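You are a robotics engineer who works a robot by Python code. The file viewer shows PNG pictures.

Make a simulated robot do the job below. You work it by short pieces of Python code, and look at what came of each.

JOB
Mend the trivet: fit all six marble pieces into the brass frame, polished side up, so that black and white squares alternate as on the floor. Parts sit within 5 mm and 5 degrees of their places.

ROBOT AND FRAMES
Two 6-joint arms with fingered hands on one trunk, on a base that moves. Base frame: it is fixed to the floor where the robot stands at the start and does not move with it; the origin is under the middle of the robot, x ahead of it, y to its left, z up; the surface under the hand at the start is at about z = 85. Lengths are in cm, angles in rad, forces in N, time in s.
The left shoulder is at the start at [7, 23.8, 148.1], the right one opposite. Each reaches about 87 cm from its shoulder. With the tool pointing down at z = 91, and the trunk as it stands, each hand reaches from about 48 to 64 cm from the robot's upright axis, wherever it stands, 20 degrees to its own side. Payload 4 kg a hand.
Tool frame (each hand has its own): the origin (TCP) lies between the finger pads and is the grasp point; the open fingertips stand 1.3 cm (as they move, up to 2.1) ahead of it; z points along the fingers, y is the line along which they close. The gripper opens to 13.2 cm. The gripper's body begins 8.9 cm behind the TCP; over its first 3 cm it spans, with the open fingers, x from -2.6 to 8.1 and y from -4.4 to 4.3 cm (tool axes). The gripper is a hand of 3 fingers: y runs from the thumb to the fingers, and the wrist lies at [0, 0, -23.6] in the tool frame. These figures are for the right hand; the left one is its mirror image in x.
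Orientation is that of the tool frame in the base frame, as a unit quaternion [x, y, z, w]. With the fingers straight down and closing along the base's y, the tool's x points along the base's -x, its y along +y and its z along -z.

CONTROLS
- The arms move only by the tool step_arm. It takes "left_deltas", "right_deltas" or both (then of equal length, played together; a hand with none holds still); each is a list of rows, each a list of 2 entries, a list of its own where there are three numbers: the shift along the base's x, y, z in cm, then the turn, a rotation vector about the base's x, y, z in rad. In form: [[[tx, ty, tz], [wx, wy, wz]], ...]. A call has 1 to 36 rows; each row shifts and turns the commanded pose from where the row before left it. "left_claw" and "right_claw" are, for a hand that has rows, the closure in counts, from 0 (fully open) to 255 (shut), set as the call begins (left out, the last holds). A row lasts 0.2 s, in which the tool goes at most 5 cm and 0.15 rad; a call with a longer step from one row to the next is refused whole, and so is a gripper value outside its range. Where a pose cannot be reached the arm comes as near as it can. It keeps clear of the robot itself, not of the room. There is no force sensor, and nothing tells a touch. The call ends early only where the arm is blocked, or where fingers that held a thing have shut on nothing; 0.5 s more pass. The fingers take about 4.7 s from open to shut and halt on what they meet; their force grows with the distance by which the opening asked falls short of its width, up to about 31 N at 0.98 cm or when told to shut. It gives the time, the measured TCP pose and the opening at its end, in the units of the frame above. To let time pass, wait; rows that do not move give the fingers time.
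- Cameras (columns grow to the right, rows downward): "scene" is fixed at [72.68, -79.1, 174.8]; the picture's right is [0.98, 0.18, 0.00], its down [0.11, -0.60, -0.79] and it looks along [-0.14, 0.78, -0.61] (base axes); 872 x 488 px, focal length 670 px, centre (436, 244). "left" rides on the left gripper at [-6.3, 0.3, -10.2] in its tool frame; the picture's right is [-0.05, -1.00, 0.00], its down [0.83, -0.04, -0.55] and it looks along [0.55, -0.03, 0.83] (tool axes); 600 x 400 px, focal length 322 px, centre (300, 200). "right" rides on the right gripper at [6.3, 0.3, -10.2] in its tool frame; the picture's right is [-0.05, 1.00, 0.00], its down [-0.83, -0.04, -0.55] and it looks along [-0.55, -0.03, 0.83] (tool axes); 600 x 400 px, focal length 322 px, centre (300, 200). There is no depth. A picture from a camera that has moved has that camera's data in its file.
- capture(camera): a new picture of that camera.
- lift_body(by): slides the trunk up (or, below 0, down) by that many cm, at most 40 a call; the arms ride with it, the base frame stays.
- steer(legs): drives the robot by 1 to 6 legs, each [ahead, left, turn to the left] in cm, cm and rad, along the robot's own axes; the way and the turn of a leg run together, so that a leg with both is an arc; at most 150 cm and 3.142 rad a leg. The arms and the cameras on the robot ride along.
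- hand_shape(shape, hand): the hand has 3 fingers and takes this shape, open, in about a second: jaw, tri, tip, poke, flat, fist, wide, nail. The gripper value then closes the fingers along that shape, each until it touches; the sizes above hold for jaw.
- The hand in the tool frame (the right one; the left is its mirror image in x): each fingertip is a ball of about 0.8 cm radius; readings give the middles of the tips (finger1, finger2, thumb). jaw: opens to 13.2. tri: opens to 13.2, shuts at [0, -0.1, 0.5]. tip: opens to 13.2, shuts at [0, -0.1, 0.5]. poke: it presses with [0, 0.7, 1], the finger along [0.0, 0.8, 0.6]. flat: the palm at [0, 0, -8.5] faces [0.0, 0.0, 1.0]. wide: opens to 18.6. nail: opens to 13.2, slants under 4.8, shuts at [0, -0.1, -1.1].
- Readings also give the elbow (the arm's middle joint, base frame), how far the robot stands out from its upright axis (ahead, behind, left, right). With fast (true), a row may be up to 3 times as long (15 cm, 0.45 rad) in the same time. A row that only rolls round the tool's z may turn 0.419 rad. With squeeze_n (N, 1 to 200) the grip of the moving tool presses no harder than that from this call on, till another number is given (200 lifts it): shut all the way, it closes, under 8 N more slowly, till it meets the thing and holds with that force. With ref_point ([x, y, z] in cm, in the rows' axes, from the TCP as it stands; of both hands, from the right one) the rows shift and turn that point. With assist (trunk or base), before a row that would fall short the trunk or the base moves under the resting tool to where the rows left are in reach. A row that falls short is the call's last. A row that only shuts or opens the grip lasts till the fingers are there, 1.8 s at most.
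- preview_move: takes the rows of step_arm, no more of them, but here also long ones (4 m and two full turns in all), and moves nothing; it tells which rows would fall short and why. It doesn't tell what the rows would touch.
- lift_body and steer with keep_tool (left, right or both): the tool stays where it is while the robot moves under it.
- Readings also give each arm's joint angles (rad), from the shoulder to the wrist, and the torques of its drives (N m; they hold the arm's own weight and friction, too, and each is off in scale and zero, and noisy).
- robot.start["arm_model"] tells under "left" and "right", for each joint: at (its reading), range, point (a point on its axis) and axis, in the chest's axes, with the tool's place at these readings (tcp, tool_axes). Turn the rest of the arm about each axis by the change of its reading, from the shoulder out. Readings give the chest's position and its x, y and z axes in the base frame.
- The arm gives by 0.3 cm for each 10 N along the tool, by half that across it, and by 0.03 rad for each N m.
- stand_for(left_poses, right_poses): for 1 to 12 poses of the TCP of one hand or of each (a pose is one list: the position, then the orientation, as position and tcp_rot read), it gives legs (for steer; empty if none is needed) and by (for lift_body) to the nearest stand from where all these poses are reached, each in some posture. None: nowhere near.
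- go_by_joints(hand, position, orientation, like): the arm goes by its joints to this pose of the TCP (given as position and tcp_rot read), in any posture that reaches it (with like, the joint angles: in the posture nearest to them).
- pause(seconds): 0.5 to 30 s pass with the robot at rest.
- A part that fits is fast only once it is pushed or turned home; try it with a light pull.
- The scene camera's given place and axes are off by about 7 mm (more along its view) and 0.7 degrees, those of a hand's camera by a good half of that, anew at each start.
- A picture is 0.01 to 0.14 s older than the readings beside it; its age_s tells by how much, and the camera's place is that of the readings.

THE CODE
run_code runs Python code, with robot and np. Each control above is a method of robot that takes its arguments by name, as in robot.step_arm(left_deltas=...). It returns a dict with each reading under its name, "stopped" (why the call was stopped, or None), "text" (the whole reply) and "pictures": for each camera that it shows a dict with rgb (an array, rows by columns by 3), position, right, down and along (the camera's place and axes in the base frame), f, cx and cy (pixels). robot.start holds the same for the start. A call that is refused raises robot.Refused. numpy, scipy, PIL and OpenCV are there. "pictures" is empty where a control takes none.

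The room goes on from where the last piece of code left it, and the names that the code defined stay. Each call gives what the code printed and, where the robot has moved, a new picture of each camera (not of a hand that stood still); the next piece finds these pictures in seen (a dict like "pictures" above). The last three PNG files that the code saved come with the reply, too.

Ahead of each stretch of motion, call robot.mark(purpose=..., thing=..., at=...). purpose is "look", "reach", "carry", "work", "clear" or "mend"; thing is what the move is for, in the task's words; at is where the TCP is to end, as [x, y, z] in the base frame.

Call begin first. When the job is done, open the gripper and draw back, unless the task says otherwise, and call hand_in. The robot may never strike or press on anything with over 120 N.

Request:
begin()

```text
The code runs in /workdir/runs/start0.
t: 0.0
left_position: [42.46, 38.23, 112.04]
left_tcp_rot: [0.0, 1.0, -0.001, 0.001]
left_finger_gap: 13.17
left_shape: jaw
left_fingertips: [[-1.17, 7.43, 0.48], [1.22, 7.37, 0.51], [0.02, -7.49, 0.35]]
left_joint angles: [0.131, 0.707, 0.0, 1.988, 0.792, -2.007, 1.866]
left_joint torques: [8.16, 7.73, 0.2, 4.39, 0.03, 0.01, 0.01]
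left_elbow: [13.31, 44.46, 124.24]
right_position: [62.31, -10.32, 117.91]
right_tcp_rot: [-0.001, 1.0, -0.001, 0.0]
right_finger_gap: 13.19
right_shape: jaw
right_fingertips: [[1.18, 7.43, 0.49], [-1.27, 7.36, 0.43], [-0.07, -7.53, 0.42]]
right_joint angles: [0.873, -0.281, 0.0, 1.134, -0.199, -2.018, -1.44]
right_joint torques: [15.17, -3.54, 0.9, 5.31, 0.02, 0.28, 0.17]
right_elbow: [32.45, -14.91, 130.8]
trunk travel left (down, up): [-92.7, 1.3]
robot x, y, heading: [-0.03, -0.0, -0.0]
stands out: [66.6, 23.5, 52.2, 30.4]
chest position: [0.32, 0.26, 148.09]
chest axes: [[1.0, 0.0, -0.0028], [0.0, 1.0, -0.0011], [0.0028, 0.0011, 1.0]]
at 0 s; pictures: scene, right, left
```

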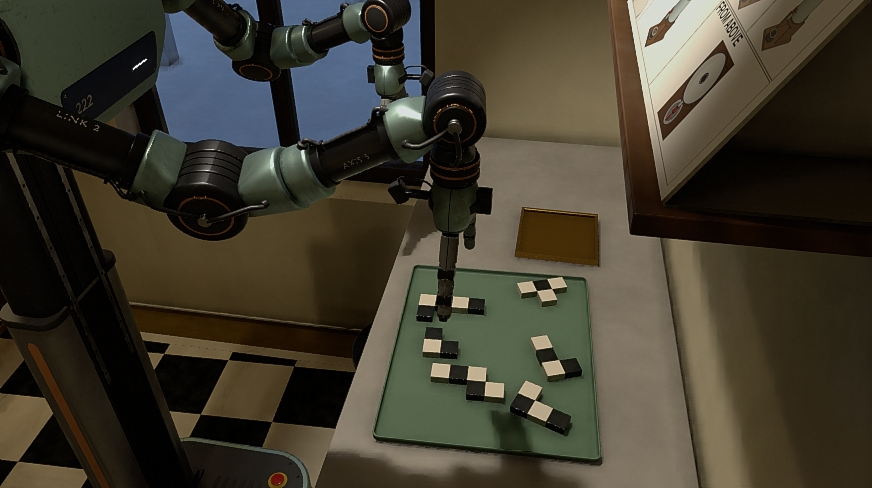

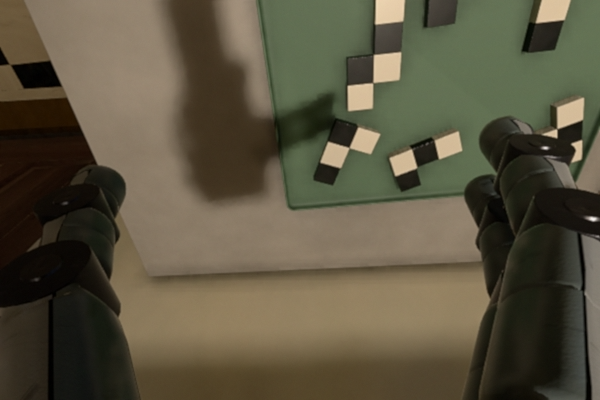

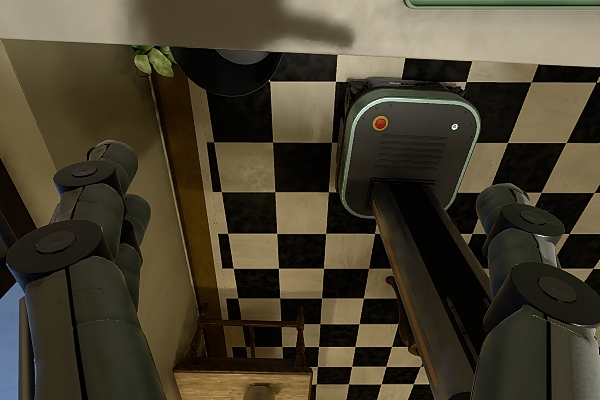

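```python
from PIL import Image
import cv2, json
S=robot.start
print(S.keys())
for k,p in S['pictures'].items():
    print(k,{a:b for a,b in p.items() if a!='rgb'})
print(S['arm_model'])
im=Image.fromarray(S['pictures']['scene']['rgb'])
im.crop((360,190,640,480)).resize((1260,1305),Image.LANCZOS).save('a.png')
Image.fromarray(S['pictures']['right']['rgb']).crop((250,0,600,230)).resize((1400,920),Image.LANCZOS).save('b.png')
```

```text
dict_keys(['stopped', 'text', 't', 'left_position', 'left_tcp_rot', 'left_finger_gap', 'left_shape', 'left_fingertips', 'left_joint angles', 'left_joint torques', 'left_elbow', 'right_position', 'right_tcp_rot', 'right_finger_gap', 'right_shape', 'right_fingertips', 'right_joint angles', 'right_joint torques', 'right_elbow', 'trunk travel left (down, up)', 'robot x, y, heading', 'stands out', 'chest position', 'chest axes', 'pictures', 'arm_model'])
scene {'position': array([ 72.68, -79.1 , 174.8 ]), 'right': array([0.9843, 0.1764, 0.    ]), 'down': array([ 0.1082, -0.6038, -0.7897]), 'along': array([-0.1393,  0.7774, -0.6134]), 'f': 670.4, 'cx': 436.0, 'cy': 244.0, 'age_s': 0.044}
right {'position': array([ 56.1 ,  -9.89, 128.06]), 'right': array([ 0.0526,  0.9986, -0.0012]), 'down': array([ 0.8302, -0.043 ,  0.5559]), 'along': array([ 0.555 , -0.0303, -0.8313]), 'f': 321.9, 'cx': 300.0, 'cy': 200.0, 'age_s': 0.038}
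left {'position': array([ 48.67,  38.55, 122.29]), 'right': array([ 0.052 , -0.9987,  0.003 ]), 'down': array([-0.8299, -0.0415,  0.5565]), 'along': array([-0.5555, -0.0314, -0.8308]), 'f': 321.9, 'cx': 300.0, 'cy': 200.0, 'age_s': 0.021}
{'left': {'at': [0.1316, 0.70721, 0.0, 1.98741, 0.79168, -2.00626, 1.86541], 'range': [[-1.15192, 2.96706], [-0.40143, 2.56563], [0.0, 0.0], [0.03491, 2.51327], [-2.86234, 2.86234], [-2.00713, 2.00713], [-3.00197, 3.00197]], 'point': [[6.59, 16.62, 0.08], [6.59, 23.6, 0.09], [7.57, 29.86, -7.15], [12.82, 44.45, -23.64], [23.03, 43.57, -21.22], [41.59, 37.92, -12.06], [41.62, 37.92, -17.56]], 'axis': [[0.0, -1.0, -0.0011], [0.991, -0.0001, 0.134], [0.0, 0.0, 0.0], [0.0871, -0.7595, -0.6447], [-0.865, 0.2634, -0.4271], [-0.2905, -0.9569, -0.0018], [-0.006, -0.0001, 1.0]], 'slides': [False, False, False, False, False, False, False], 'tcp': [41.73, 37.92, -35.69], 'tool_axes': [[-1.0, 0.0001, -0.006], [0.0001, 1.0, 0.0001], [0.006, 0.0001, -1.0]]}, 'right': {'at': [0.87354, -0.28082, 0.0, 1.13411, -0.19914, -2.01725, -1.44042], 'range': [[-1.15192, 2.96706], [-0.40143, 2.56563], [0.0, 0.0], [0.03491, 2.51327], [-2.86234, 2.86234], [-2.00713, 2.00713], [-3.00197, 3.00197]], 'point': [[6.59, -16.95, 0.04], [6.59, -23.93, 0.04], [13.69, -21.26, -5.88], [32.17, -15.03, -17.37], [42.37, -13.1, -15.6], [61.51, -10.6, -6.24], [61.53, -10.59, -11.74]], 'axis': [[0.0, -1.0, -0.0011], [-0.64, 0.0009, -0.7684], [0.0, 0.0, 0.0], [0.2129, -0.9606, -0.1784], [0.8922, 0.1167, 0.4363], [0.1299, -0.9915, -0.0004], [0.0049, 0.0011, -1.0]], 'slides': [False, False, False, False, False, False, False], 'tcp': [61.62, -10.57, -29.88], 'tool_axes': [[-1.0, 0.0001, -0.0049], [0.0001, 1.0, 0.0011], [0.0049, 0.0011, -1.0]]}}
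at 0 s; pictures: a.png, b.png
```

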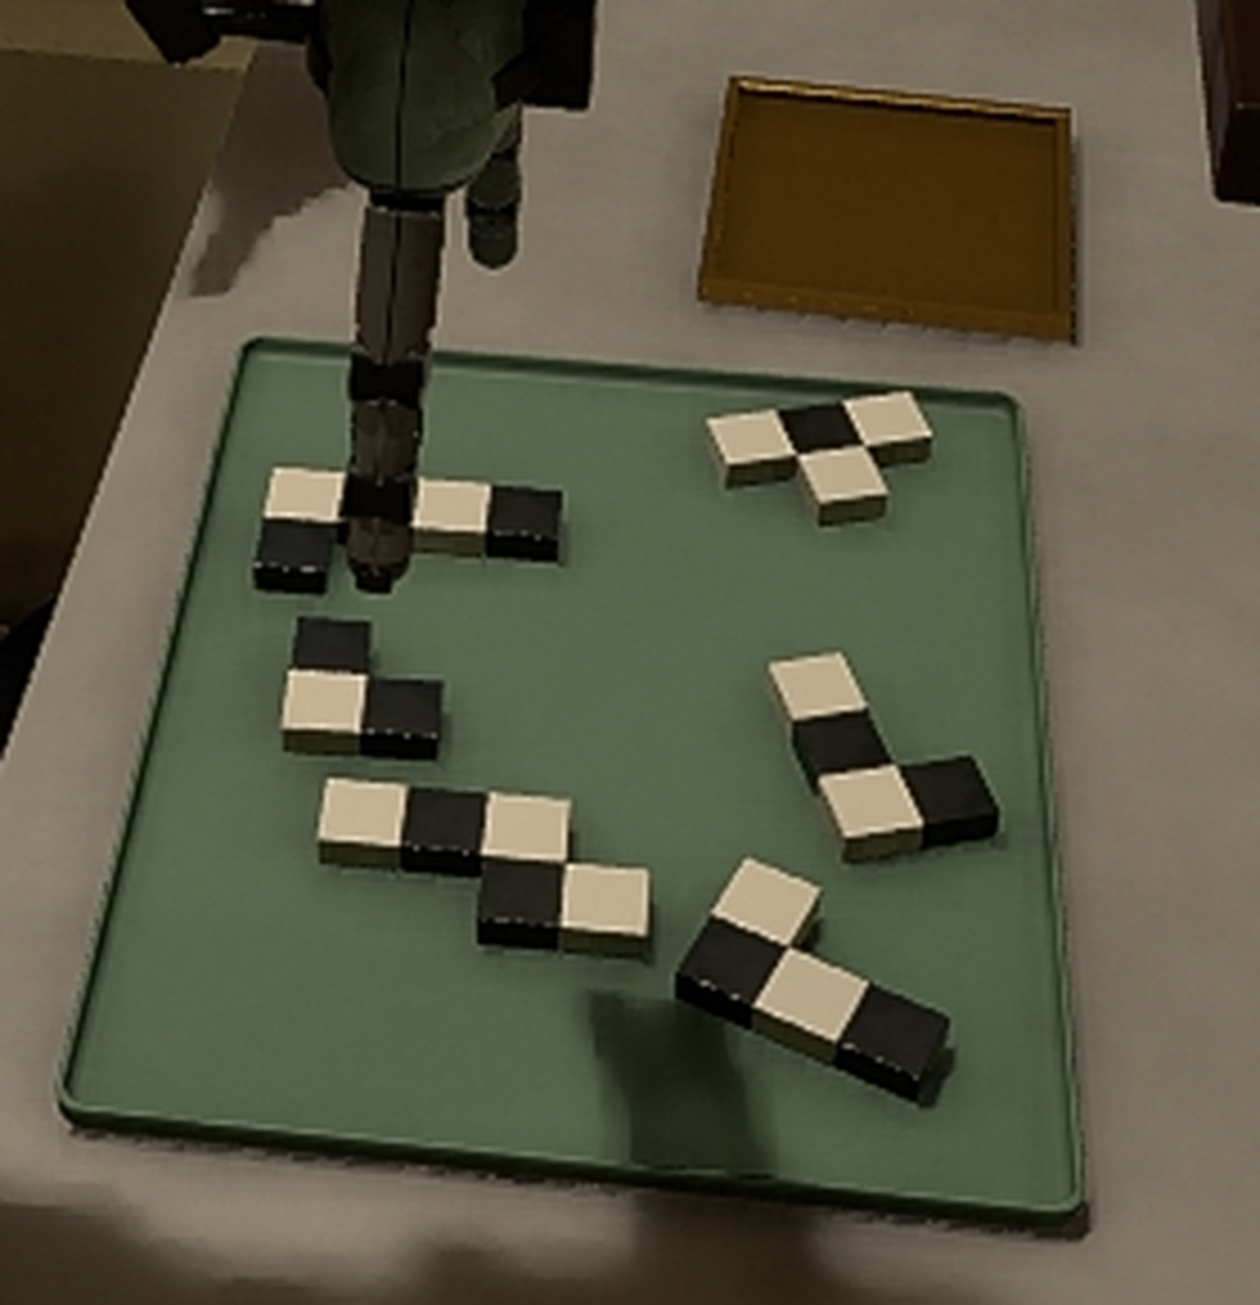

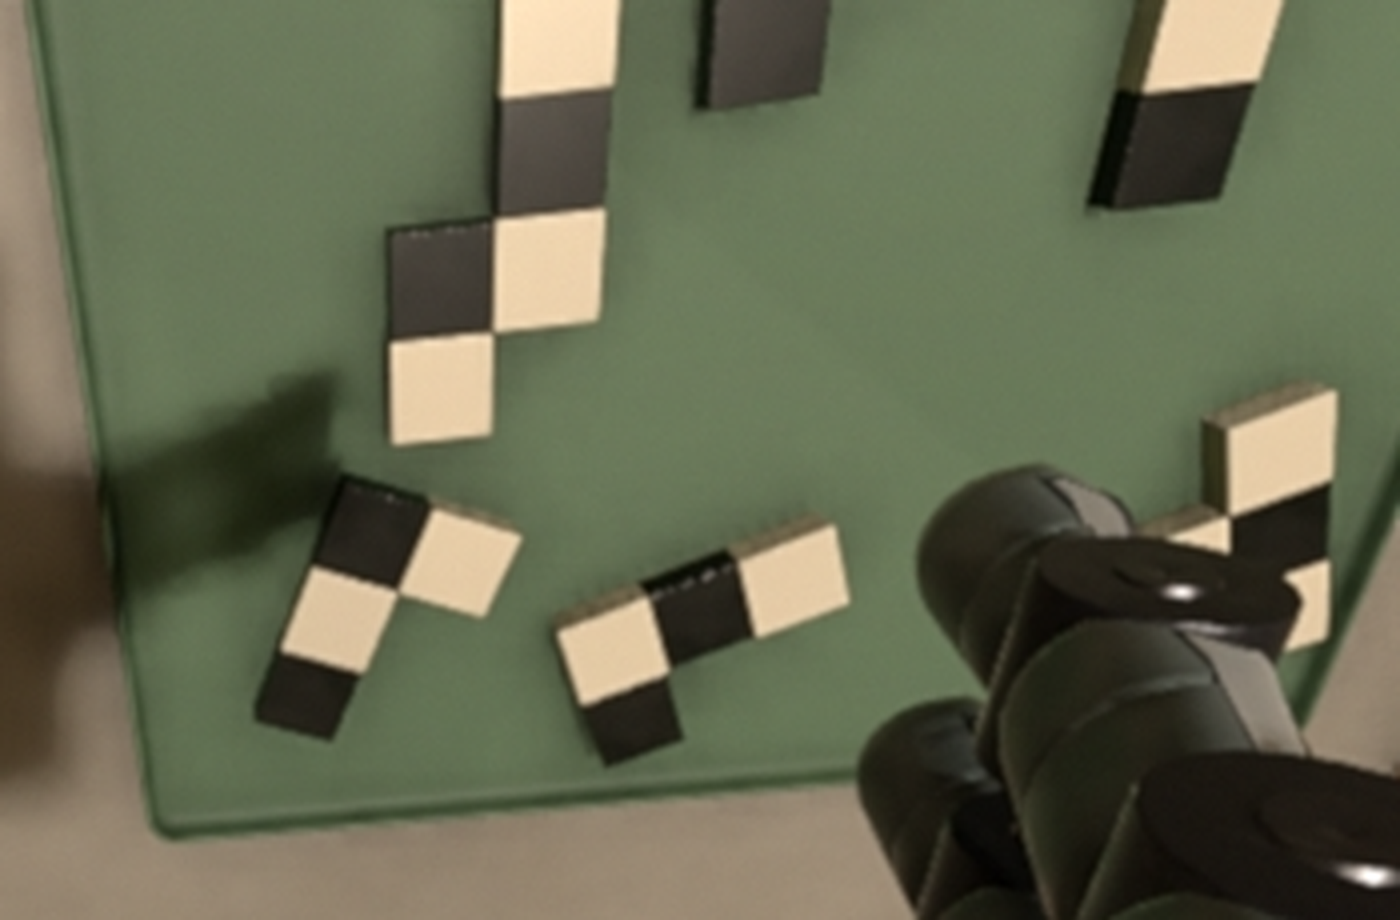

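```python
def proj(p,P):
    P=np.asarray(P,float); d=P-p['position']
    z=d@p['along']
    return np.stack([p['cx']+p['f']*(d@p['right'])/z, p['cy']+p['f']*(d@p['down'])/z],-1)
def ray(p,uv):
    uv=np.asarray(uv,float)
    return p['along']+((uv[...,0:1]-p['cx'])/p['f'])*p['right']+((uv[...,1:2]-p['cy'])/p['f'])*p['down']
def back(p,uv,z):
    r=ray(p,uv); t=(z-p['position'][2])/r[...,2:3]
    return p['position']+t*r
def ortho(p,z,x0,x1,y0,y1,s=20,grid=5):
    xs=np.arange(x0,x1,1/s); ys=np.arange(y1,y0,-1/s)
    X,Y=np.meshgrid(xs,ys)
    uv=proj(p,np.stack([X,Y,np.full_like(X,z)],-1)).astype(np.float32)-0.5
    o=cv2.remap(np.ascontiguousarray(p['rgb']),uv[...,0],uv[...,1],cv2.INTER_CUBIC)
    if grid:
        for x in range(int(np.ceil(x0/grid)*grid),int(x1)+1,grid):
            c=int((x-x0)*s); cv2.line(o,(c,0),(c,12),(255,255,0),1); cv2.putText(o,str(x),(c+2,24),0,0.45,(255,255,0),1)
            for y in range(int(np.ceil(y0/grid)*grid),int(y1)+1,grid):
                r=int((y1-y)*s); cv2.drawMarker(o,(c,r),(0,255,255),cv2.MARKER_CROSS,6,1)
        for y in range(int(np.ceil(y0/grid)*grid),int(y1)+1,grid):
            r=int((y1-y)*s); cv2.putText(o,str(y),(2,r),0,0.45,(255,255,0),1)
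    return o
P0=S['pictures']
Image.fromarray(ortho(P0['scene'],86.5,45,100,-20,55,16)).save('a.png')
Image.fromarray(ortho(P0['right'],86.5,45,100,-20,55,16)).save('b.png')
```

```text
at 0 s; pictures: a.png, b.png
```

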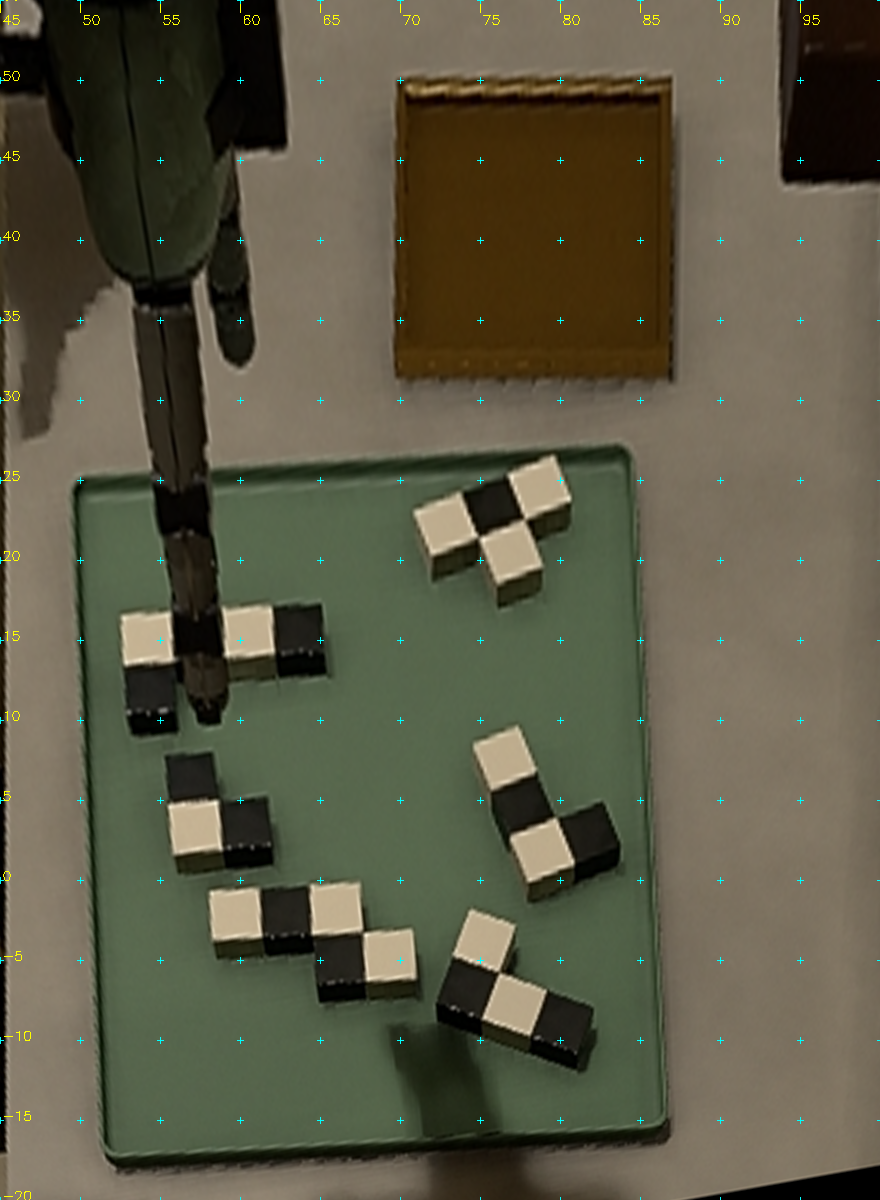

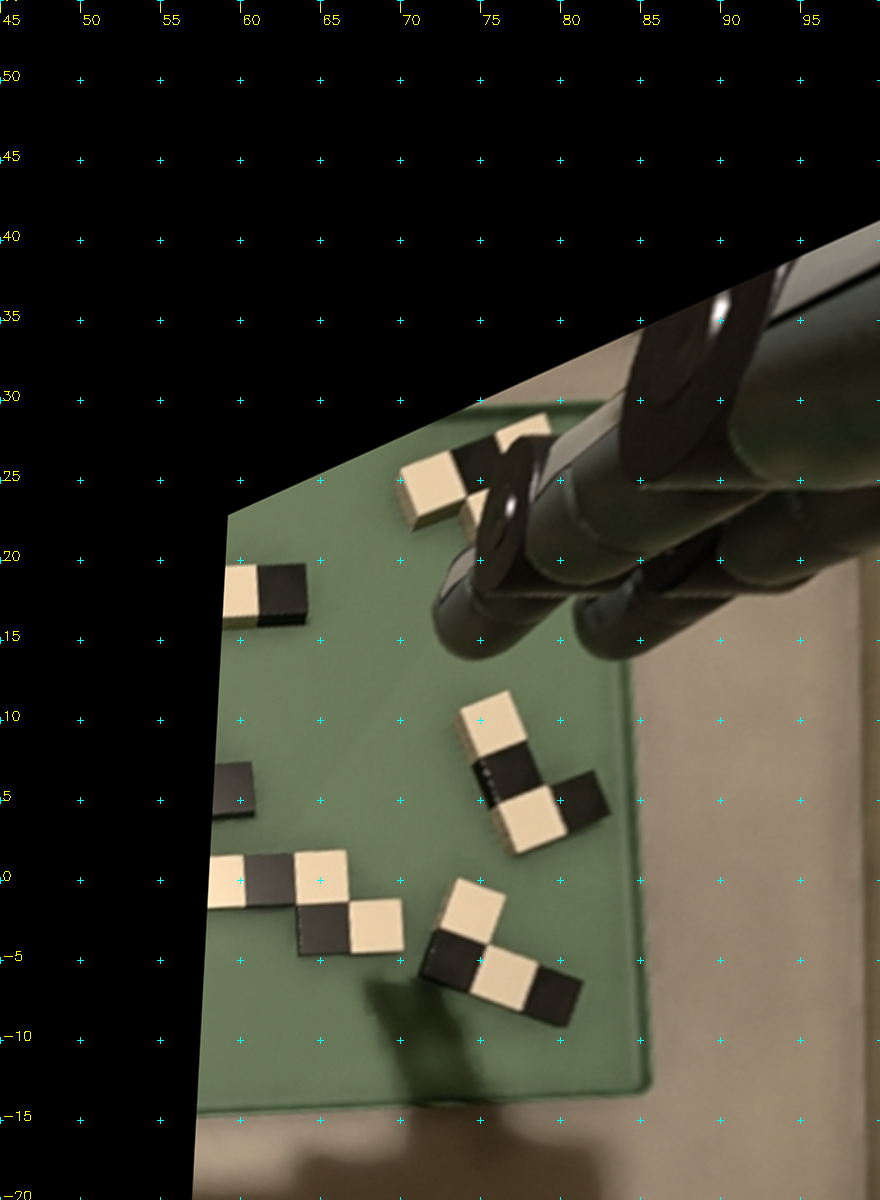

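```python
PIECES={'L5':{(0,0):1,(1,0):0,(2,0):1,(3,0):0,(0,-1):0},
'V':{(0,0):1,(0,1):0,(1,0):0},
'N':{(0,0):1,(1,0):0,(2,0):1,(2,-1):0,(3,-1):1},
'T':{(-1,0):1,(0,0):0,(1,0):1,(0,-1):1},
'La':{(0,0):1,(0,1):0,(0,2):1,(1,0):0},
'Lb':{(0,0):0,(0,1):1,(1,0):1,(2,0):0}}
def rotc(c,k):
    x,y=c
    for _ in range(k%4): x,y=-y,x
    return (x,y)
def solve(color=True,flip=False):
    pl={}
    for n,p in PIECES.items():
        L=[]
        for f in ([0,1] if flip else [0]):
          for k in range(4):
            for ox in range(5):
                for oy in range(5):
                    cs={}
                    for c,v in p.items():
                        r=rotc((-c[0],c[1]) if f else c,k); cs[(r[0]+ox,r[1]+oy)]=v
                    if all(0<=a<5 and 0<=b<5 and (not color or v==(a+b+1)%2) for (a,b),v in cs.items()):
                        L.append((f,k,ox,oy,frozenset(cs)))
        pl[n]=L
    names=list(pl); sols=[]
    def rec(i,used,cur):
        if i==len(names): sols.append(dict(cur)); return
        for q in pl[names[i]]:
            if not (q[4]&used): rec(i+1,used|q[4],cur+[(names[i],q)])
    rec(0,frozenset(),[])
    return sols
sols=solve()
print(len(sols),len(solve(False)),len(solve(True,True)))
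def show(s):
    g={c:n for n,q in s.items() for c in q[4]}
    print({n:q[1:4] for n,q in s.items()})
    for y in range(4,-1,-1): print(' '.join('%-2s'%g[(x,y)] for x in range(5)))
for s in sols: show(s)
print([m for m in dir(robot) if not m.startswith('_')])
```

```text
4 40 288
{'L5': (0, 0, 4), 'V': (0, 0, 0), 'N': (3, 4, 4), 'T': (3, 1, 2), 'La': (1, 4, 0), 'Lb': (3, 2, 3)}
L5 L5 L5 L5 N 
L5 T  Lb Lb N 
T  T  Lb N  N 
V  T  Lb N  La
V  V  La La La
{'L5': (1, 0, 0), 'V': (1, 4, 0), 'N': (0, 0, 4), 'T': (0, 2, 1), 'La': (2, 4, 4), 'Lb': (0, 1, 2)}
N  N  N  La La
L5 Lb N  N  La
L5 Lb Lb Lb La
L5 T  T  T  V 
L5 L5 T  V  V 
{'L5': (2, 4, 0), 'V': (2, 4, 4), 'N': (1, 0, 0), 'T': (1, 3, 2), 'La': (3, 0, 4), 'Lb': (1, 2, 1)}
La La La V  V 
La N  Lb T  V 
N  N  Lb T  T 
N  Lb Lb T  L5
N  L5 L5 L5 L5
{'L5': (3, 4, 4), 'V': (3, 0, 4), 'N': (2, 4, 0), 'T': (2, 2, 3), 'La': (0, 0, 0), 'Lb': (2, 3, 2)}
V  V  T  L5 L5
V  T  T  T  L5
La Lb Lb Lb L5
La N  N  Lb L5
La La N  N  N 
['Refused', 'start']
at 0 s; pictures: none, as the robot has not moved
```

```python
def cap(cam,n=1):
    ims=[]
    for i in range(n):
        r=robot.capture(camera=cam); p=r['pictures'][cam]; ims.append(p['rgb'].astype(float))
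    p=dict(p); p['avg']=np.mean(ims,0); p['rgb']=np.clip(p['avg'].round(),0,255).astype(np.uint8); p['r']=r
    return p
a=cap('scene'); b=cap('scene')
print(np.abs(a['avg']-b['avg']).mean(), a['r'].keys(), a['r']['text'])
def zoom(p,box,s,name,gam=1.0):
    im=(255*(p['rgb']/255.)**gam).astype(np.uint8)
    im=Image.fromarray(im).crop(box); im.resize((int(im.width*s),int(im.height*s)),Image.BICUBIC).save(name)
zoom(a,(505,195,615,315),10,'a.png',0.7)
zoom(a,(400,200,500,340),8,'b.png',0.6)
zoom(P0['left'],(0,0,600,400),2,'c.png',0.6)
```

```text
0.7872526257081265 dict_keys(['stopped', 'text', 'taken', 'pictures']) taken
at 0 s; pictures: a.png, b.png, c.png
```

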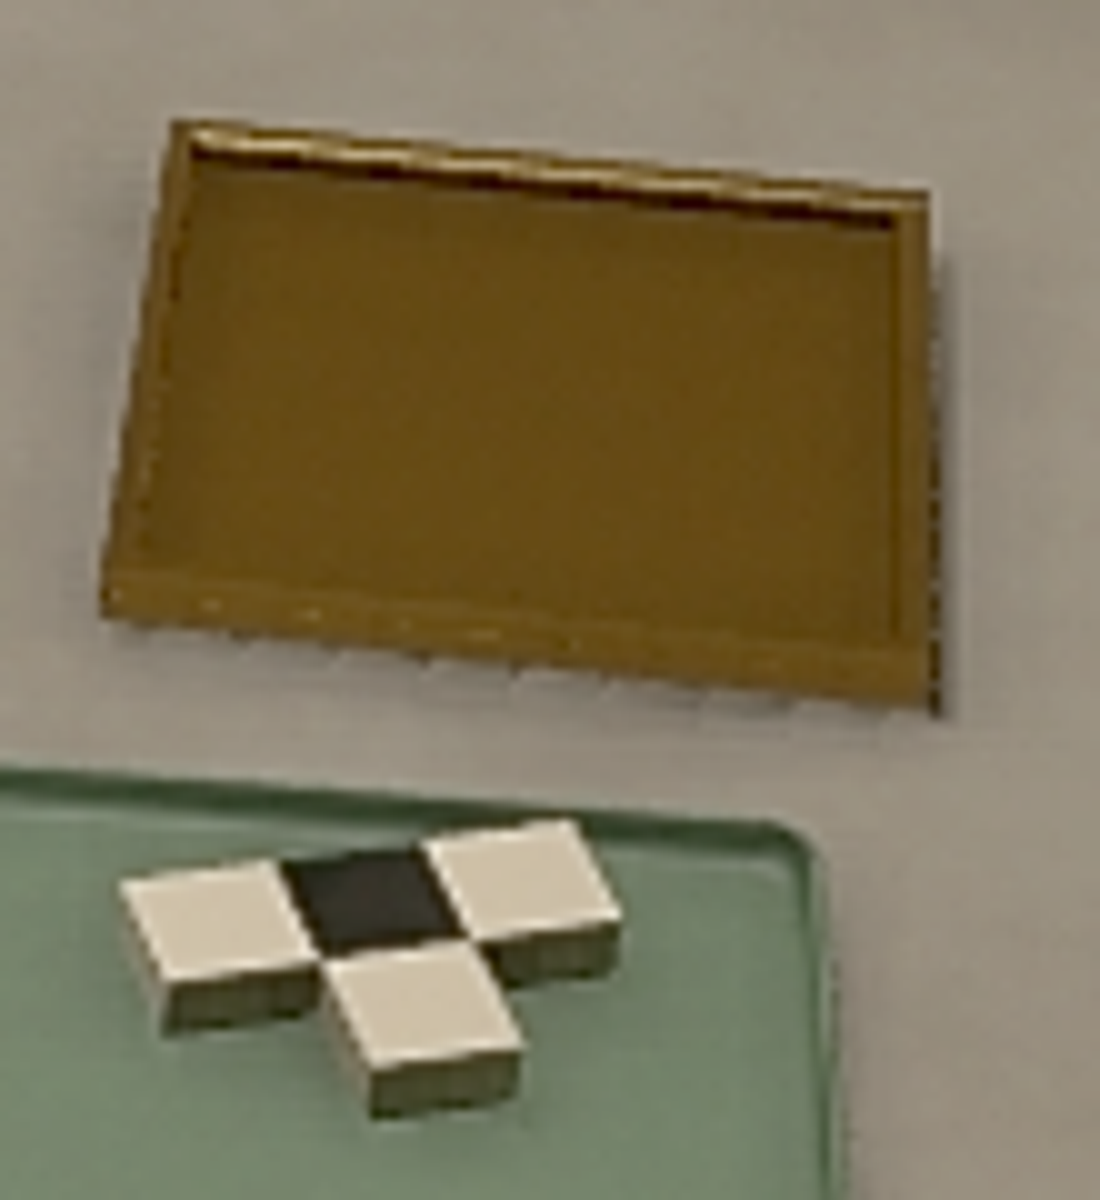

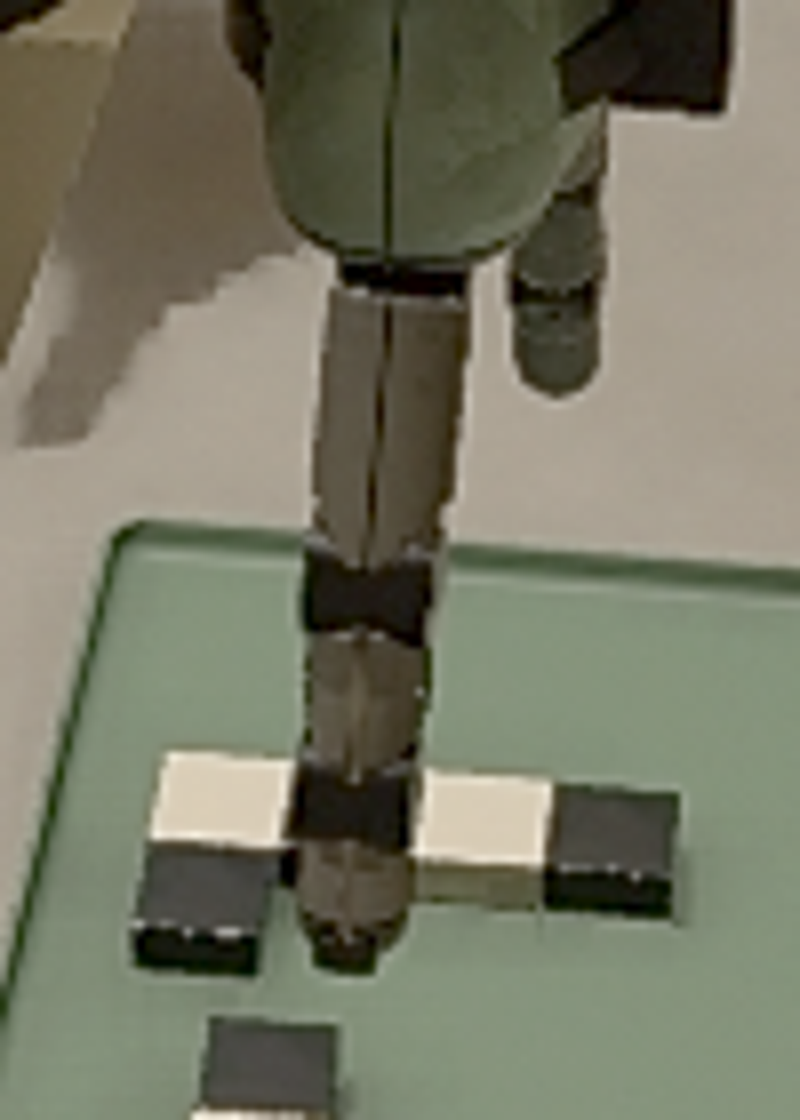

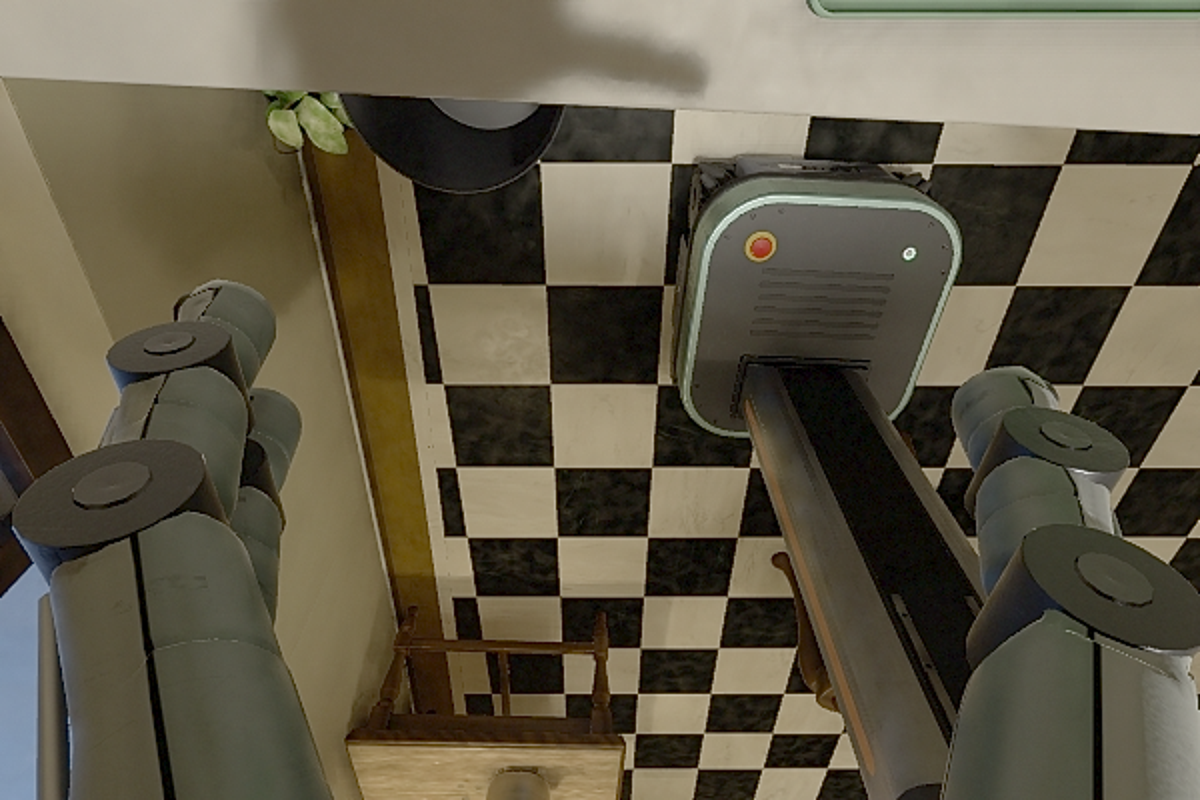

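```python
np.set_printoptions(precision=3,suppress=True,linewidth=160)
L0=cap('left',6); R0=cap('right',6); S0=cap('scene',8)
print('table edge',back(L0,[[0,38.5],[300,52.5],[600,67]],85))
print('tray corner',back(L0,[[408,7],[600,8]],85.5))
for z in (0,15,25): print(z,'base',back(L0,[[400,78],[345,85],[465,90],[480,120],[338,180],[370,218]],z))
for z in (0,15,30,45): print(z,'pot',back(L0,[[172,48],[235,96],[282,53],[150,70]],z))
print('wall floor',back(L0,[[200,60],[225,300]],0))
print('table far edge',back(R0,[[150,277],[470,262],[20,0]],85))
print('table scene',back(S0,[[315,488],[415,200],[490,138],[617,146],[697,488]],85))
zoom(S0,(100,250,420,488),4,'a.png',0.5)
zoom(R0,(0,0,200,300),4,'b.png',0.5)
```

```text
table edge [[42.384 69.385 85.   ]
 [42.652 38.125 85.   ]
 [42.884  5.24  85.   ]]
tray corner [[47.39  27.748 85.5  ]
 [48.288  8.818 85.5  ]]
0 base [[ 22.255   0.255   0.   ]
 [ 18.757  19.992   0.   ]
 [ 19.25  -24.924   0.   ]
 [  8.198 -34.708   0.   ]
 [-21.705  17.808   0.   ]
 [-41.72    0.151   0.   ]]
15 base [[ 25.495   4.952  15.   ]
 [ 22.426  22.268  15.   ]
 [ 22.858 -17.139  15.   ]
 [ 13.162 -25.722  15.   ]
 [-13.073  20.352  15.   ]
 [-30.633   4.861  15.   ]]
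25 base [[ 27.655   8.083  25.   ]
 [ 24.872  23.786  25.   ]
 [ 25.264 -11.948  25.   ]
 [ 16.472 -19.732  25.   ]
 [ -7.318  22.049  25.   ]
 [-23.241   8.001  25.   ]]
0 pot [[28.083 81.592  0.   ]
 [12.646 60.762  0.   ]
 [28.449 43.441  0.   ]
 [20.372 90.701  0.   ]]
15 pot [[30.608 76.312 15.   ]
 [17.065 58.038 15.   ]
 [30.929 42.841 15.   ]
 [23.843 84.304 15.   ]]
30 pot [[33.133 71.033 30.   ]
 [21.484 55.313 30.   ]
 [33.41  42.241 30.   ]
 [27.314 77.907 30.   ]]
45 pot [[35.658 65.753 45.   ]
 [25.902 52.589 45.   ]
 [35.89  41.641 45.   ]
 [30.785 71.511 45.   ]]
wall floor [[  24.672   72.364    0.   ]
 [-104.593   73.531    0.   ]]
table far edge [[101.092 -41.111  85.   ]
 [100.218  19.146  85.   ]
 [ 55.86  -41.836  85.   ]]
table scene [[ 45.009 -26.684  85.   ]
 [ 44.339  50.667  85.   ]
 [ 58.504  83.958  85.   ]
 [ 92.631  85.599  85.   ]
 [100.92  -16.665  85.   ]]
at 0 s; pictures: a.png, b.png
```

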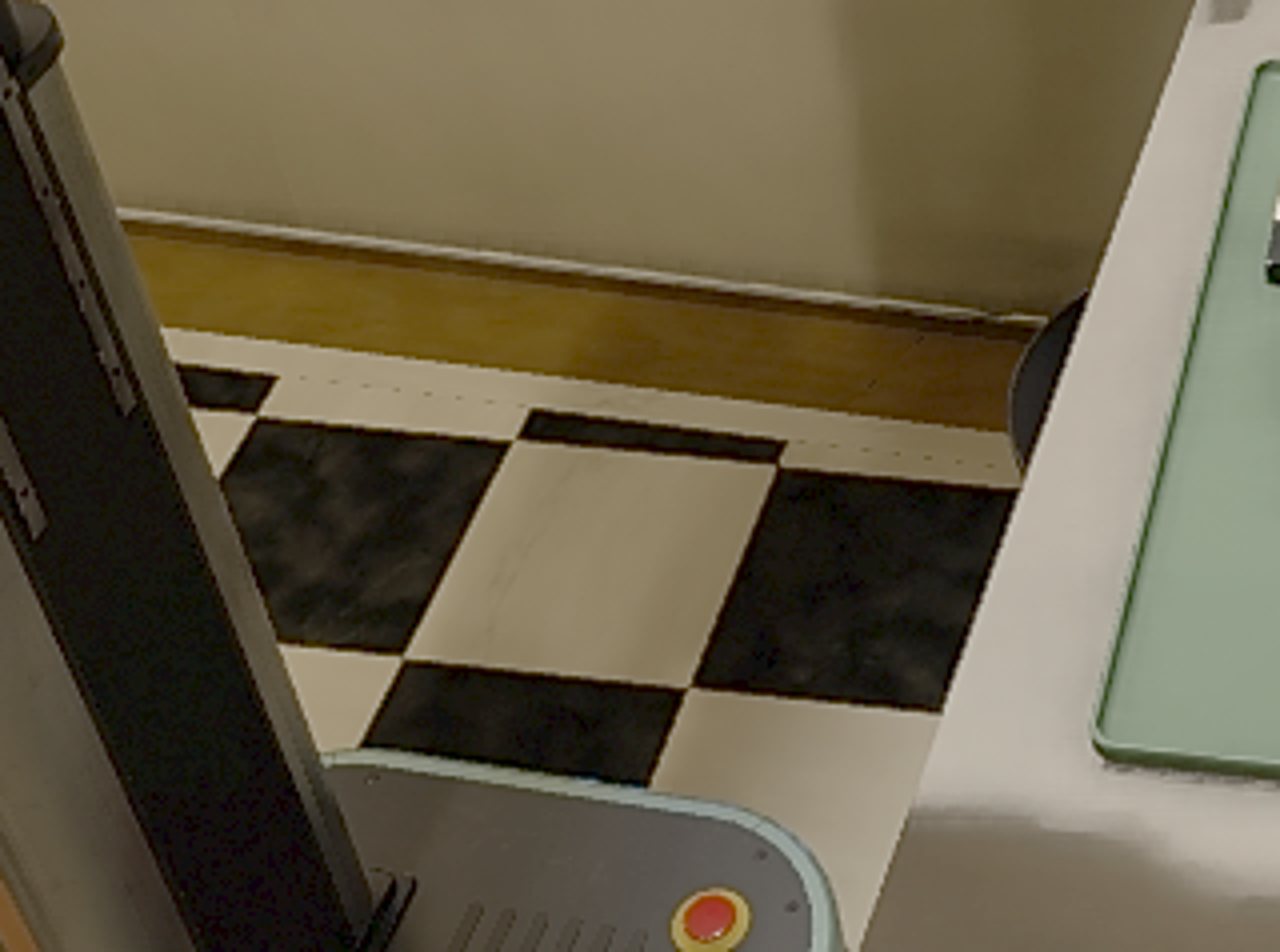

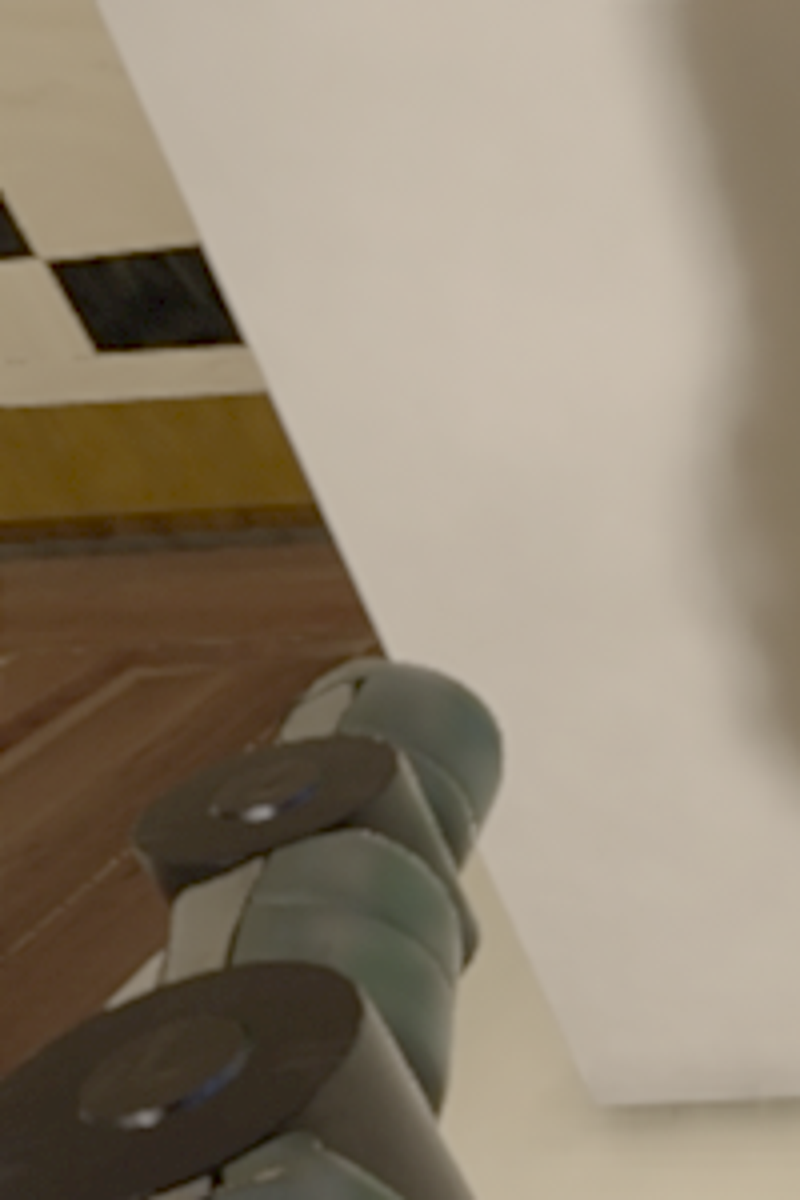

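```python
from scipy.spatial.transform import Rotation as Ro
from scipy.optimize import least_squares
AM=S['arm_model']
def fk(h,q):
    m=AM[h]; R=np.eye(3); t=np.zeros(3); pts=[]
    for i in range(7):
        a=np.array(m['axis'][i]); p=np.array(m['point'][i])
        pts.append(R@p+t)
        if np.linalg.norm(a)<.5: continue
        Ri=Ro.from_rotvec(a/np.linalg.norm(a)*(q[i]-m['at'][i])).as_matrix()
        t=t+R@(p-Ri@p); R=R@Ri
    return R@np.array(m['tcp'])+t, R@np.array(m['tool_axes']).T, np.array(pts)
IDX=[0,1,3,4,5,6]
def ik(h,p,R,q0):
    rg=np.array(AM[h]['range'])[IDX]
    def f(x):
        q=np.zeros(7); q[IDX]=x; a,b,_=fk(h,q)
        return np.r_[a-p,30*Ro.from_matrix(b@R.T).as_rotvec()]
    s=least_squares(f,np.array(q0)[IDX],method='lm',max_nfev=200)
    q=np.zeros(7); q[IDX]=s.x
    mg=np.minimum(s.x-rg[:,0],rg[:,1]-s.x)
    return q,np.linalg.norm(s.fun),mg
def Rdown(yaw): # yaw: direction of the tool's x in the base (0: left camera on the near side looking ahead)
    c,s=np.cos(yaw),np.sin(yaw)
    return np.array([[c,s,0],[s,-c,0],[0,0,-1.]])
for dz in (-35,-30,-25,-20,-15):
    print('tcp below chest',dz)
    for y in (50,40,30,20,10,0,-10):
        row=[]
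        for x in (30,35,40,45,50,55,60,65):
            q,e,mg=ik('left',np.array([x,y,dz]),Rdown(0),[0.7,0.2,0,1.3,0.2,-1.9,-1.3])
            row.append('   --   ' if e>.05 else '%5.2f/%d '%(mg.min(),IDX[mg.argmin()]+1))
        print(y,''.join(row))
for dz in (-62,-55,-50,-45,-40):
    print('tcp below chest',dz)
    for y in (50,40,30,20,10,0,-10):
        row=[]
        for x in (30,35,40,45,50,55,60,65):
            q,e,mg=ik('left',np.array([x,y,dz]),Rdown(0),[0.5,0.2,0,1.3,0.2,-1.7,-1.3])
            row.append('   --   ' if e>.05 else '%5.2f/%d '%(mg.min(),IDX[mg.argmin()]+1))
        print(y,''.join(row))
```

```text
tcp below chest -35
50    --      --    0.46/6  0.17/6  0.09/6  0.11/6  0.23/6    --   
40    --    0.33/4  0.11/6 -0.03/6 -0.05/6 -0.01/6  0.09/6  0.27/6 
30 -0.02/6 -0.19/6 -0.24/6 -0.22/6 -0.17/6 -0.09/6  0.02/6  0.18/6 
20 -0.25/6 -0.30/6 -0.30/6 -0.26/6 -0.19/6 -0.10/6  0.01/6  0.17/6 
10    --   -0.70/2 -0.35/2 -0.17/2 -0.09/6 -0.04/6  0.06/6  0.16/2 
0    --      --   -0.78/2 -0.46/2 -0.28/2 -0.15/2 -0.06/2    --   
-10    --      --   -0.96/2 -0.60/2 -0.40/2 -0.27/2    --      --   
tcp below chest -30
50    --      --      --    0.07/6 -0.02/6  0.00/6  0.11/6    --   
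40    --      --    0.04/6 -0.14/6 -0.17/6 -0.12/6 -0.02/6  0.15/6 
30 -0.05/6 -0.31/6 -0.38/6 -0.36/6 -0.30/6 -0.21/6 -0.10/6  0.06/6 
20 -0.40/6 -0.46/6 -0.45/6 -0.40/6 -0.32/6 -0.23/6 -0.11/6  0.05/6 
10    --   -0.96/2 -0.43/2 -0.21/6 -0.21/6 -0.16/6 -0.05/6  0.11/6 
0    --      --   -0.96/2 -0.52/2 -0.31/2 -0.17/2 -0.07/2  0.01/2 
-10    --      --      --   -0.65/2 -0.44/2 -0.29/2 -0.17/2    --   
tcp below chest -25
50    --      --      --   -0.03/6 -0.13/6 -0.11/6  0.01/6    --   
40    --      --   -0.05/6 -0.25/6 -0.29/6 -0.23/6 -0.13/6  0.05/6 
30 -0.09/6 -0.43/6 -0.51/6 -0.49/6 -0.42/6 -0.33/6 -0.20/6 -0.04/6 
20 -0.53/6 -0.62/6 -0.60/6 -0.54/6 -0.45/6 -0.34/6 -0.21/6 -0.05/6 
10    --      --   -0.46/2 -0.33/6 -0.33/6 -0.27/6 -0.15/6  0.02/6 
0    --      --      --   -0.55/2 -0.33/2 -0.18/2 -0.08/2  0.00/2 
-10    --      --      --   -0.68/2 -0.45/2 -0.30/2 -0.18/2    --   
tcp below chest -20
50    --      --      --   -0.17/6 -0.25/6 -0.21/6 -0.07/6    --   
40    --      --   -0.19/6 -0.38/6 -0.40/6 -0.34/6 -0.22/6 -0.03/6 
30 -0.23/6 -0.56/6 -0.65/6 -0.62/6 -0.54/6 -0.43/6 -0.29/6 -0.12/6 
20 -0.66/6 -0.77/6 -0.74/6 -0.66/6 -0.56/6 -0.44/6 -0.30/6 -0.13/6 
10    --      --   -0.45/2 -0.45/6 -0.44/6 -0.37/6 -0.24/6 -0.06/6 
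0    --      --   -1.09/2 -0.54/2 -0.32/2 -0.24/6 -0.12/6  0.01/2 
-10    --      --      --   -0.68/2 -0.45/2 -0.30/2 -0.18/2    --   
tcp below chest -15
50    --      --    0.04/6 -0.32/6 -0.36/6 -0.29/6 -0.14/6    --   
40    --      --   -0.37/6 -0.51/6 -0.51/6 -0.43/6 -0.29/6 -0.09/6 
30 -0.45/6 -1.70/5 -0.77/6 -0.73/6 -0.64/6 -0.51/6 -0.37/6 -0.18/6 
20 -1.50/6 -0.89/6 -0.87/6 -0.77/6 -0.66/6 -0.53/6 -0.38/6 -0.19/6 
10    --   -0.84/2 -2.34/7 -0.58/6 -0.55/6 -0.46/6 -0.32/6 -0.12/6 
0    --      --   -2.19/6 -0.50/2 -0.40/6 -0.33/6 -0.19/6  0.01/2 
-10    --      --      --   -0.63/2 -0.42/2 -0.28/2 -0.16/2    --   
tcp below chest -62
50  0.85/6  0.77/6  0.74/6  0.76/6  0.30/4    --      --      --   
40  0.71/6  0.66/6  0.64/6  0.65/6  0.70/2    --      --      --   
30  0.60/6  0.56/6  0.56/6  0.55/2  0.53/2  0.51/2    --      --   
20  0.28/2  0.29/2  0.31/2  0.32/2  0.33/2  0.34/2    --      --   
10 -0.04/2  0.01/2  0.06/2  0.10/2  0.14/2  0.18/2    --      --   
0 -0.28/2 -0.20/2 -0.13/2 -0.06/2 -0.00/2    --      --      --   
-10 -0.40/2 -0.32/2 -0.24/2 -0.16/2    --      --      --      --   
tcp below chest -55
50 -0.27/1  0.67/6  0.58/6  0.55/6  0.59/6  0.38/4    --      --   
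40  0.61/6  0.51/6  0.45/6  0.44/6  0.47/6  0.56/6    --      --   
30  0.40/6  0.36/6  0.34/6  0.36/6  0.40/6  0.49/6  0.51/2    --   
20  0.23/2  0.26/2  0.28/2  0.30/2  0.32/2  0.33/2  0.34/2    --   
10 -0.20/2 -0.10/2 -0.02/2  0.04/2  0.10/2  0.14/2  0.18/2    --   
0 -0.51/2 -0.37/2 -0.25/2 -0.16/2 -0.08/2 -0.01/2    --      --   
-10 -0.64/2 -0.49/2 -0.37/2 -0.27/2 -0.18/2    --      --      --   
tcp below chest -50
50  0.54/1  0.66/6  0.51/6  0.44/6  0.44/6  0.52/6    --      --   
40  0.50/4  0.43/6  0.34/6  0.31/6  0.33/6  0.39/6  0.54/6    --   
30  0.27/6  0.21/6  0.20/6  0.21/6  0.25/6  0.32/6  0.45/6    --   
20  0.19/2  0.18/6  0.17/6  0.19/6  0.24/6  0.31/6  0.33/2    --   
10 -0.36/2 -0.21/2 -0.10/2 -0.01/2  0.06/2  0.11/2  0.16/2    --   
0 -0.79/2 -0.53/2 -0.36/2 -0.23/2 -0.13/2 -0.05/2    --      --   
-10 -0.96/2 -0.66/2 -0.49/2 -0.35/2 -0.24/2    --      --      --   
tcp below chest -45
50    --    0.72/4  0.45/6  0.34/6  0.31/6  0.37/6  0.42/4    --   
40  0.37/4  0.40/6  0.25/6  0.19/6  0.19/6  0.25/6  0.36/6    --   
30  0.14/6  0.07/6  0.05/6  0.06/6  0.10/6  0.17/6  0.28/6  0.49/6 
20  0.06/6  0.02/6  0.02/6  0.04/6  0.09/6  0.16/6  0.28/6  0.34/2 
10 -0.59/2 -0.34/2 -0.18/2 -0.06/2  0.02/2  0.09/2  0.14/2  0.18/2 
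0    --   -0.76/2 -0.48/2 -0.31/2 -0.18/2 -0.09/2 -0.01/2    --   
-10    --   -0.92/2 -0.61/2 -0.43/2 -0.30/2 -0.19/2    --      --   
tcp below chest -40
50    --      --    0.44/6  0.25/6  0.20/6  0.23/6  0.37/6    --   
40    --    0.41/4  0.17/6  0.08/6  0.07/6  0.12/6  0.22/6  0.43/6 
30  0.04/6 -0.06/6 -0.09/6 -0.08/6 -0.04/6  0.04/6  0.14/6  0.31/6 
20 -0.10/6 -0.14/6 -0.14/6 -0.11/6 -0.05/6  0.03/6  0.13/6  0.30/6 
10    --   -0.50/2 -0.27/2 -0.12/2 -0.01/2  0.06/2  0.12/2  0.17/2 
0    --      --   -0.62/2 -0.39/2 -0.24/2 -0.12/2 -0.04/2    --   
-10    --      --   -0.77/2 -0.52/2 -0.36/2 -0.23/2    --      --
at 0 s; pictures: none, as the robot has not moved
```

```python
def Rz(a): return Ro.from_rotvec([0,0,a]).as_matrix()
pts={'L5':(57,17.5),'V':(57,6),'N':(64.5,-1.5),'T':(74.5,25.5),'La':(76.5,6.5),'Lb':(75.5,-5.5),'f00':(71,39),'f40':(83.5,39),'f44':(83.5,48),'f04':(73,50)}
def evalstand(xb,yb,th,cz,zs=(87,93),verbose=False):
    worst=9
    for n,(x,y) in pts.items():
        for z in zs:
            p=Rz(-th)@np.array([x-xb,y-yb,z-cz])
            q,e,mg=ik('left',p,Rdown(np.pi/2),[0.3,0.6,0,1.5,0.6,-1.7,0.2])
            m=-e if e>.02 else min(mg[0],mg[1],mg[2]*0.5 if q[3]<1 else mg[2],mg[3],mg[4])
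            worst=min(worst,m)
            if verbose: print(n,z,q,round(m,2),'psi range',np.degrees(np.pi/2+th-q[6]+np.array([-3,3])).round())
    return worst
import time,itertools
t0=time.time();res=[]
for xb,yb,th,cz in itertools.product((12,15),(4,9),(-0.4,-0.55,-0.7,-0.85),(133,136,139)):
    res.append((round(evalstand(xb,yb,th,cz),3),xb,yb,th,cz))
    if time.time()-t0>100: break
res.sort(reverse=True); print(len(res),res[:12],time.time()-t0)
evalstand(*res[0][1:],verbose=True)
```

```text
48 [(np.float64(-0.029), 15, 9, -0.4, 139), (np.float64(-0.071), 15, 9, -0.4, 136), (np.float64(-0.11), 15, 4, -0.4, 133), (np.float64(-0.113), 15, 4, -0.4, 136), (np.float64(-0.163), 12, 9, -0.4, 133), (np.float64(-0.176), 15, 9, -0.4, 133), (np.float64(-0.599), 12, 9, -0.55, 139), (np.float64(-0.775), 12, 9, -0.4, 136), (np.float64(-1.137), 15, 4, -0.4, 139), (np.float64(-1.262), 12, 4, -0.4, 133), (np.float64(-1.359), 12, 9, -0.55, 136), (np.float64(-1.74), 15, 9, -0.55, 139)] 9.914738655090332
L5 87 [-0.18   0.024  0.     1.957  0.026 -1.779  0.01 ] 0.23 psi range [-105.  238.]
L5 93 [-0.139  0.031  0.     2.112  0.034 -1.976  0.018] 0.03 psi range [-106.  238.]
V 87 [-0.048 -0.357  0.     1.77  -0.359 -1.713 -0.07 ] 0.04 psi range [-101.  243.]
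V 93 [-0.02  -0.43   0.     1.921 -0.45  -1.87  -0.15 ] -0.03 psi range [-96. 248.]
N 87 [ 0.29  -0.34   0.     1.344 -0.325 -1.649  0.075] 0.06 psi range [-109.  235.]
N 93 [ 0.305 -0.386  0.     1.502 -0.378 -1.815  0.027] 0.02 psi range [-106.  237.]
T 87 [ 0.246  0.371  0.     1.391  0.361 -1.651 -0.065] 0.36 psi range [-101.  243.]
T 93 [ 0.262  0.425  0.     1.547  0.423 -1.814 -0.01 ] 0.19 psi range [-104.  240.]
La 87 [ 0.554 -0.039  0.     1.018 -0.032 -1.575  0.02 ] 0.36 psi range [-106.  238.]
La 93 [ 0.555 -0.043  0.     1.206 -0.036 -1.764  0.016] 0.24 psi range [-106.  238.]
Lb 87 [ 0.842 -0.221  0.     0.487 -0.149 -1.346  0.199] 0.18 psi range [-116.  228.]
Lb 93 [ 0.761 -0.243  0.     0.821 -0.174 -1.599  0.165] 0.16 psi range [-114.  230.]
f00 87 [-0.034  0.755  0.     1.487  0.76  -1.479 -0.058] 0.53 psi range [-102.  242.]
f00 93 [-0.066  0.904  0.     1.64   0.903 -1.55   0.054] 0.46 psi range [-108.  236.]
f40 87 [ 0.566  0.567  0.     0.755  0.477 -1.422 -0.407] 0.36 psi range [-81. 262.]
f40 93 [ 0.516  0.634  0.     0.992  0.541 -1.603 -0.33 ] 0.4 psi range [-86. 258.]
f44 87 [ 0.715  0.675  0.     0.395  0.515 -1.278 -0.647] 0.18 psi range [-68. 276.]
f44 93 [ 0.557  0.76   0.     0.781  0.626 -1.509 -0.512] 0.37 psi range [-75. 268.]
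f04 87 [-0.021  0.921  0.     1.205  0.96  -1.335 -0.297] 0.67 psi range [-88. 256.]
f04 93 [-0.123  1.101  0.     1.373  1.132 -1.364 -0.18 ] 0.64 psi range [-94. 249.]
at 0 s; pictures: none, as the robot has not moved
```

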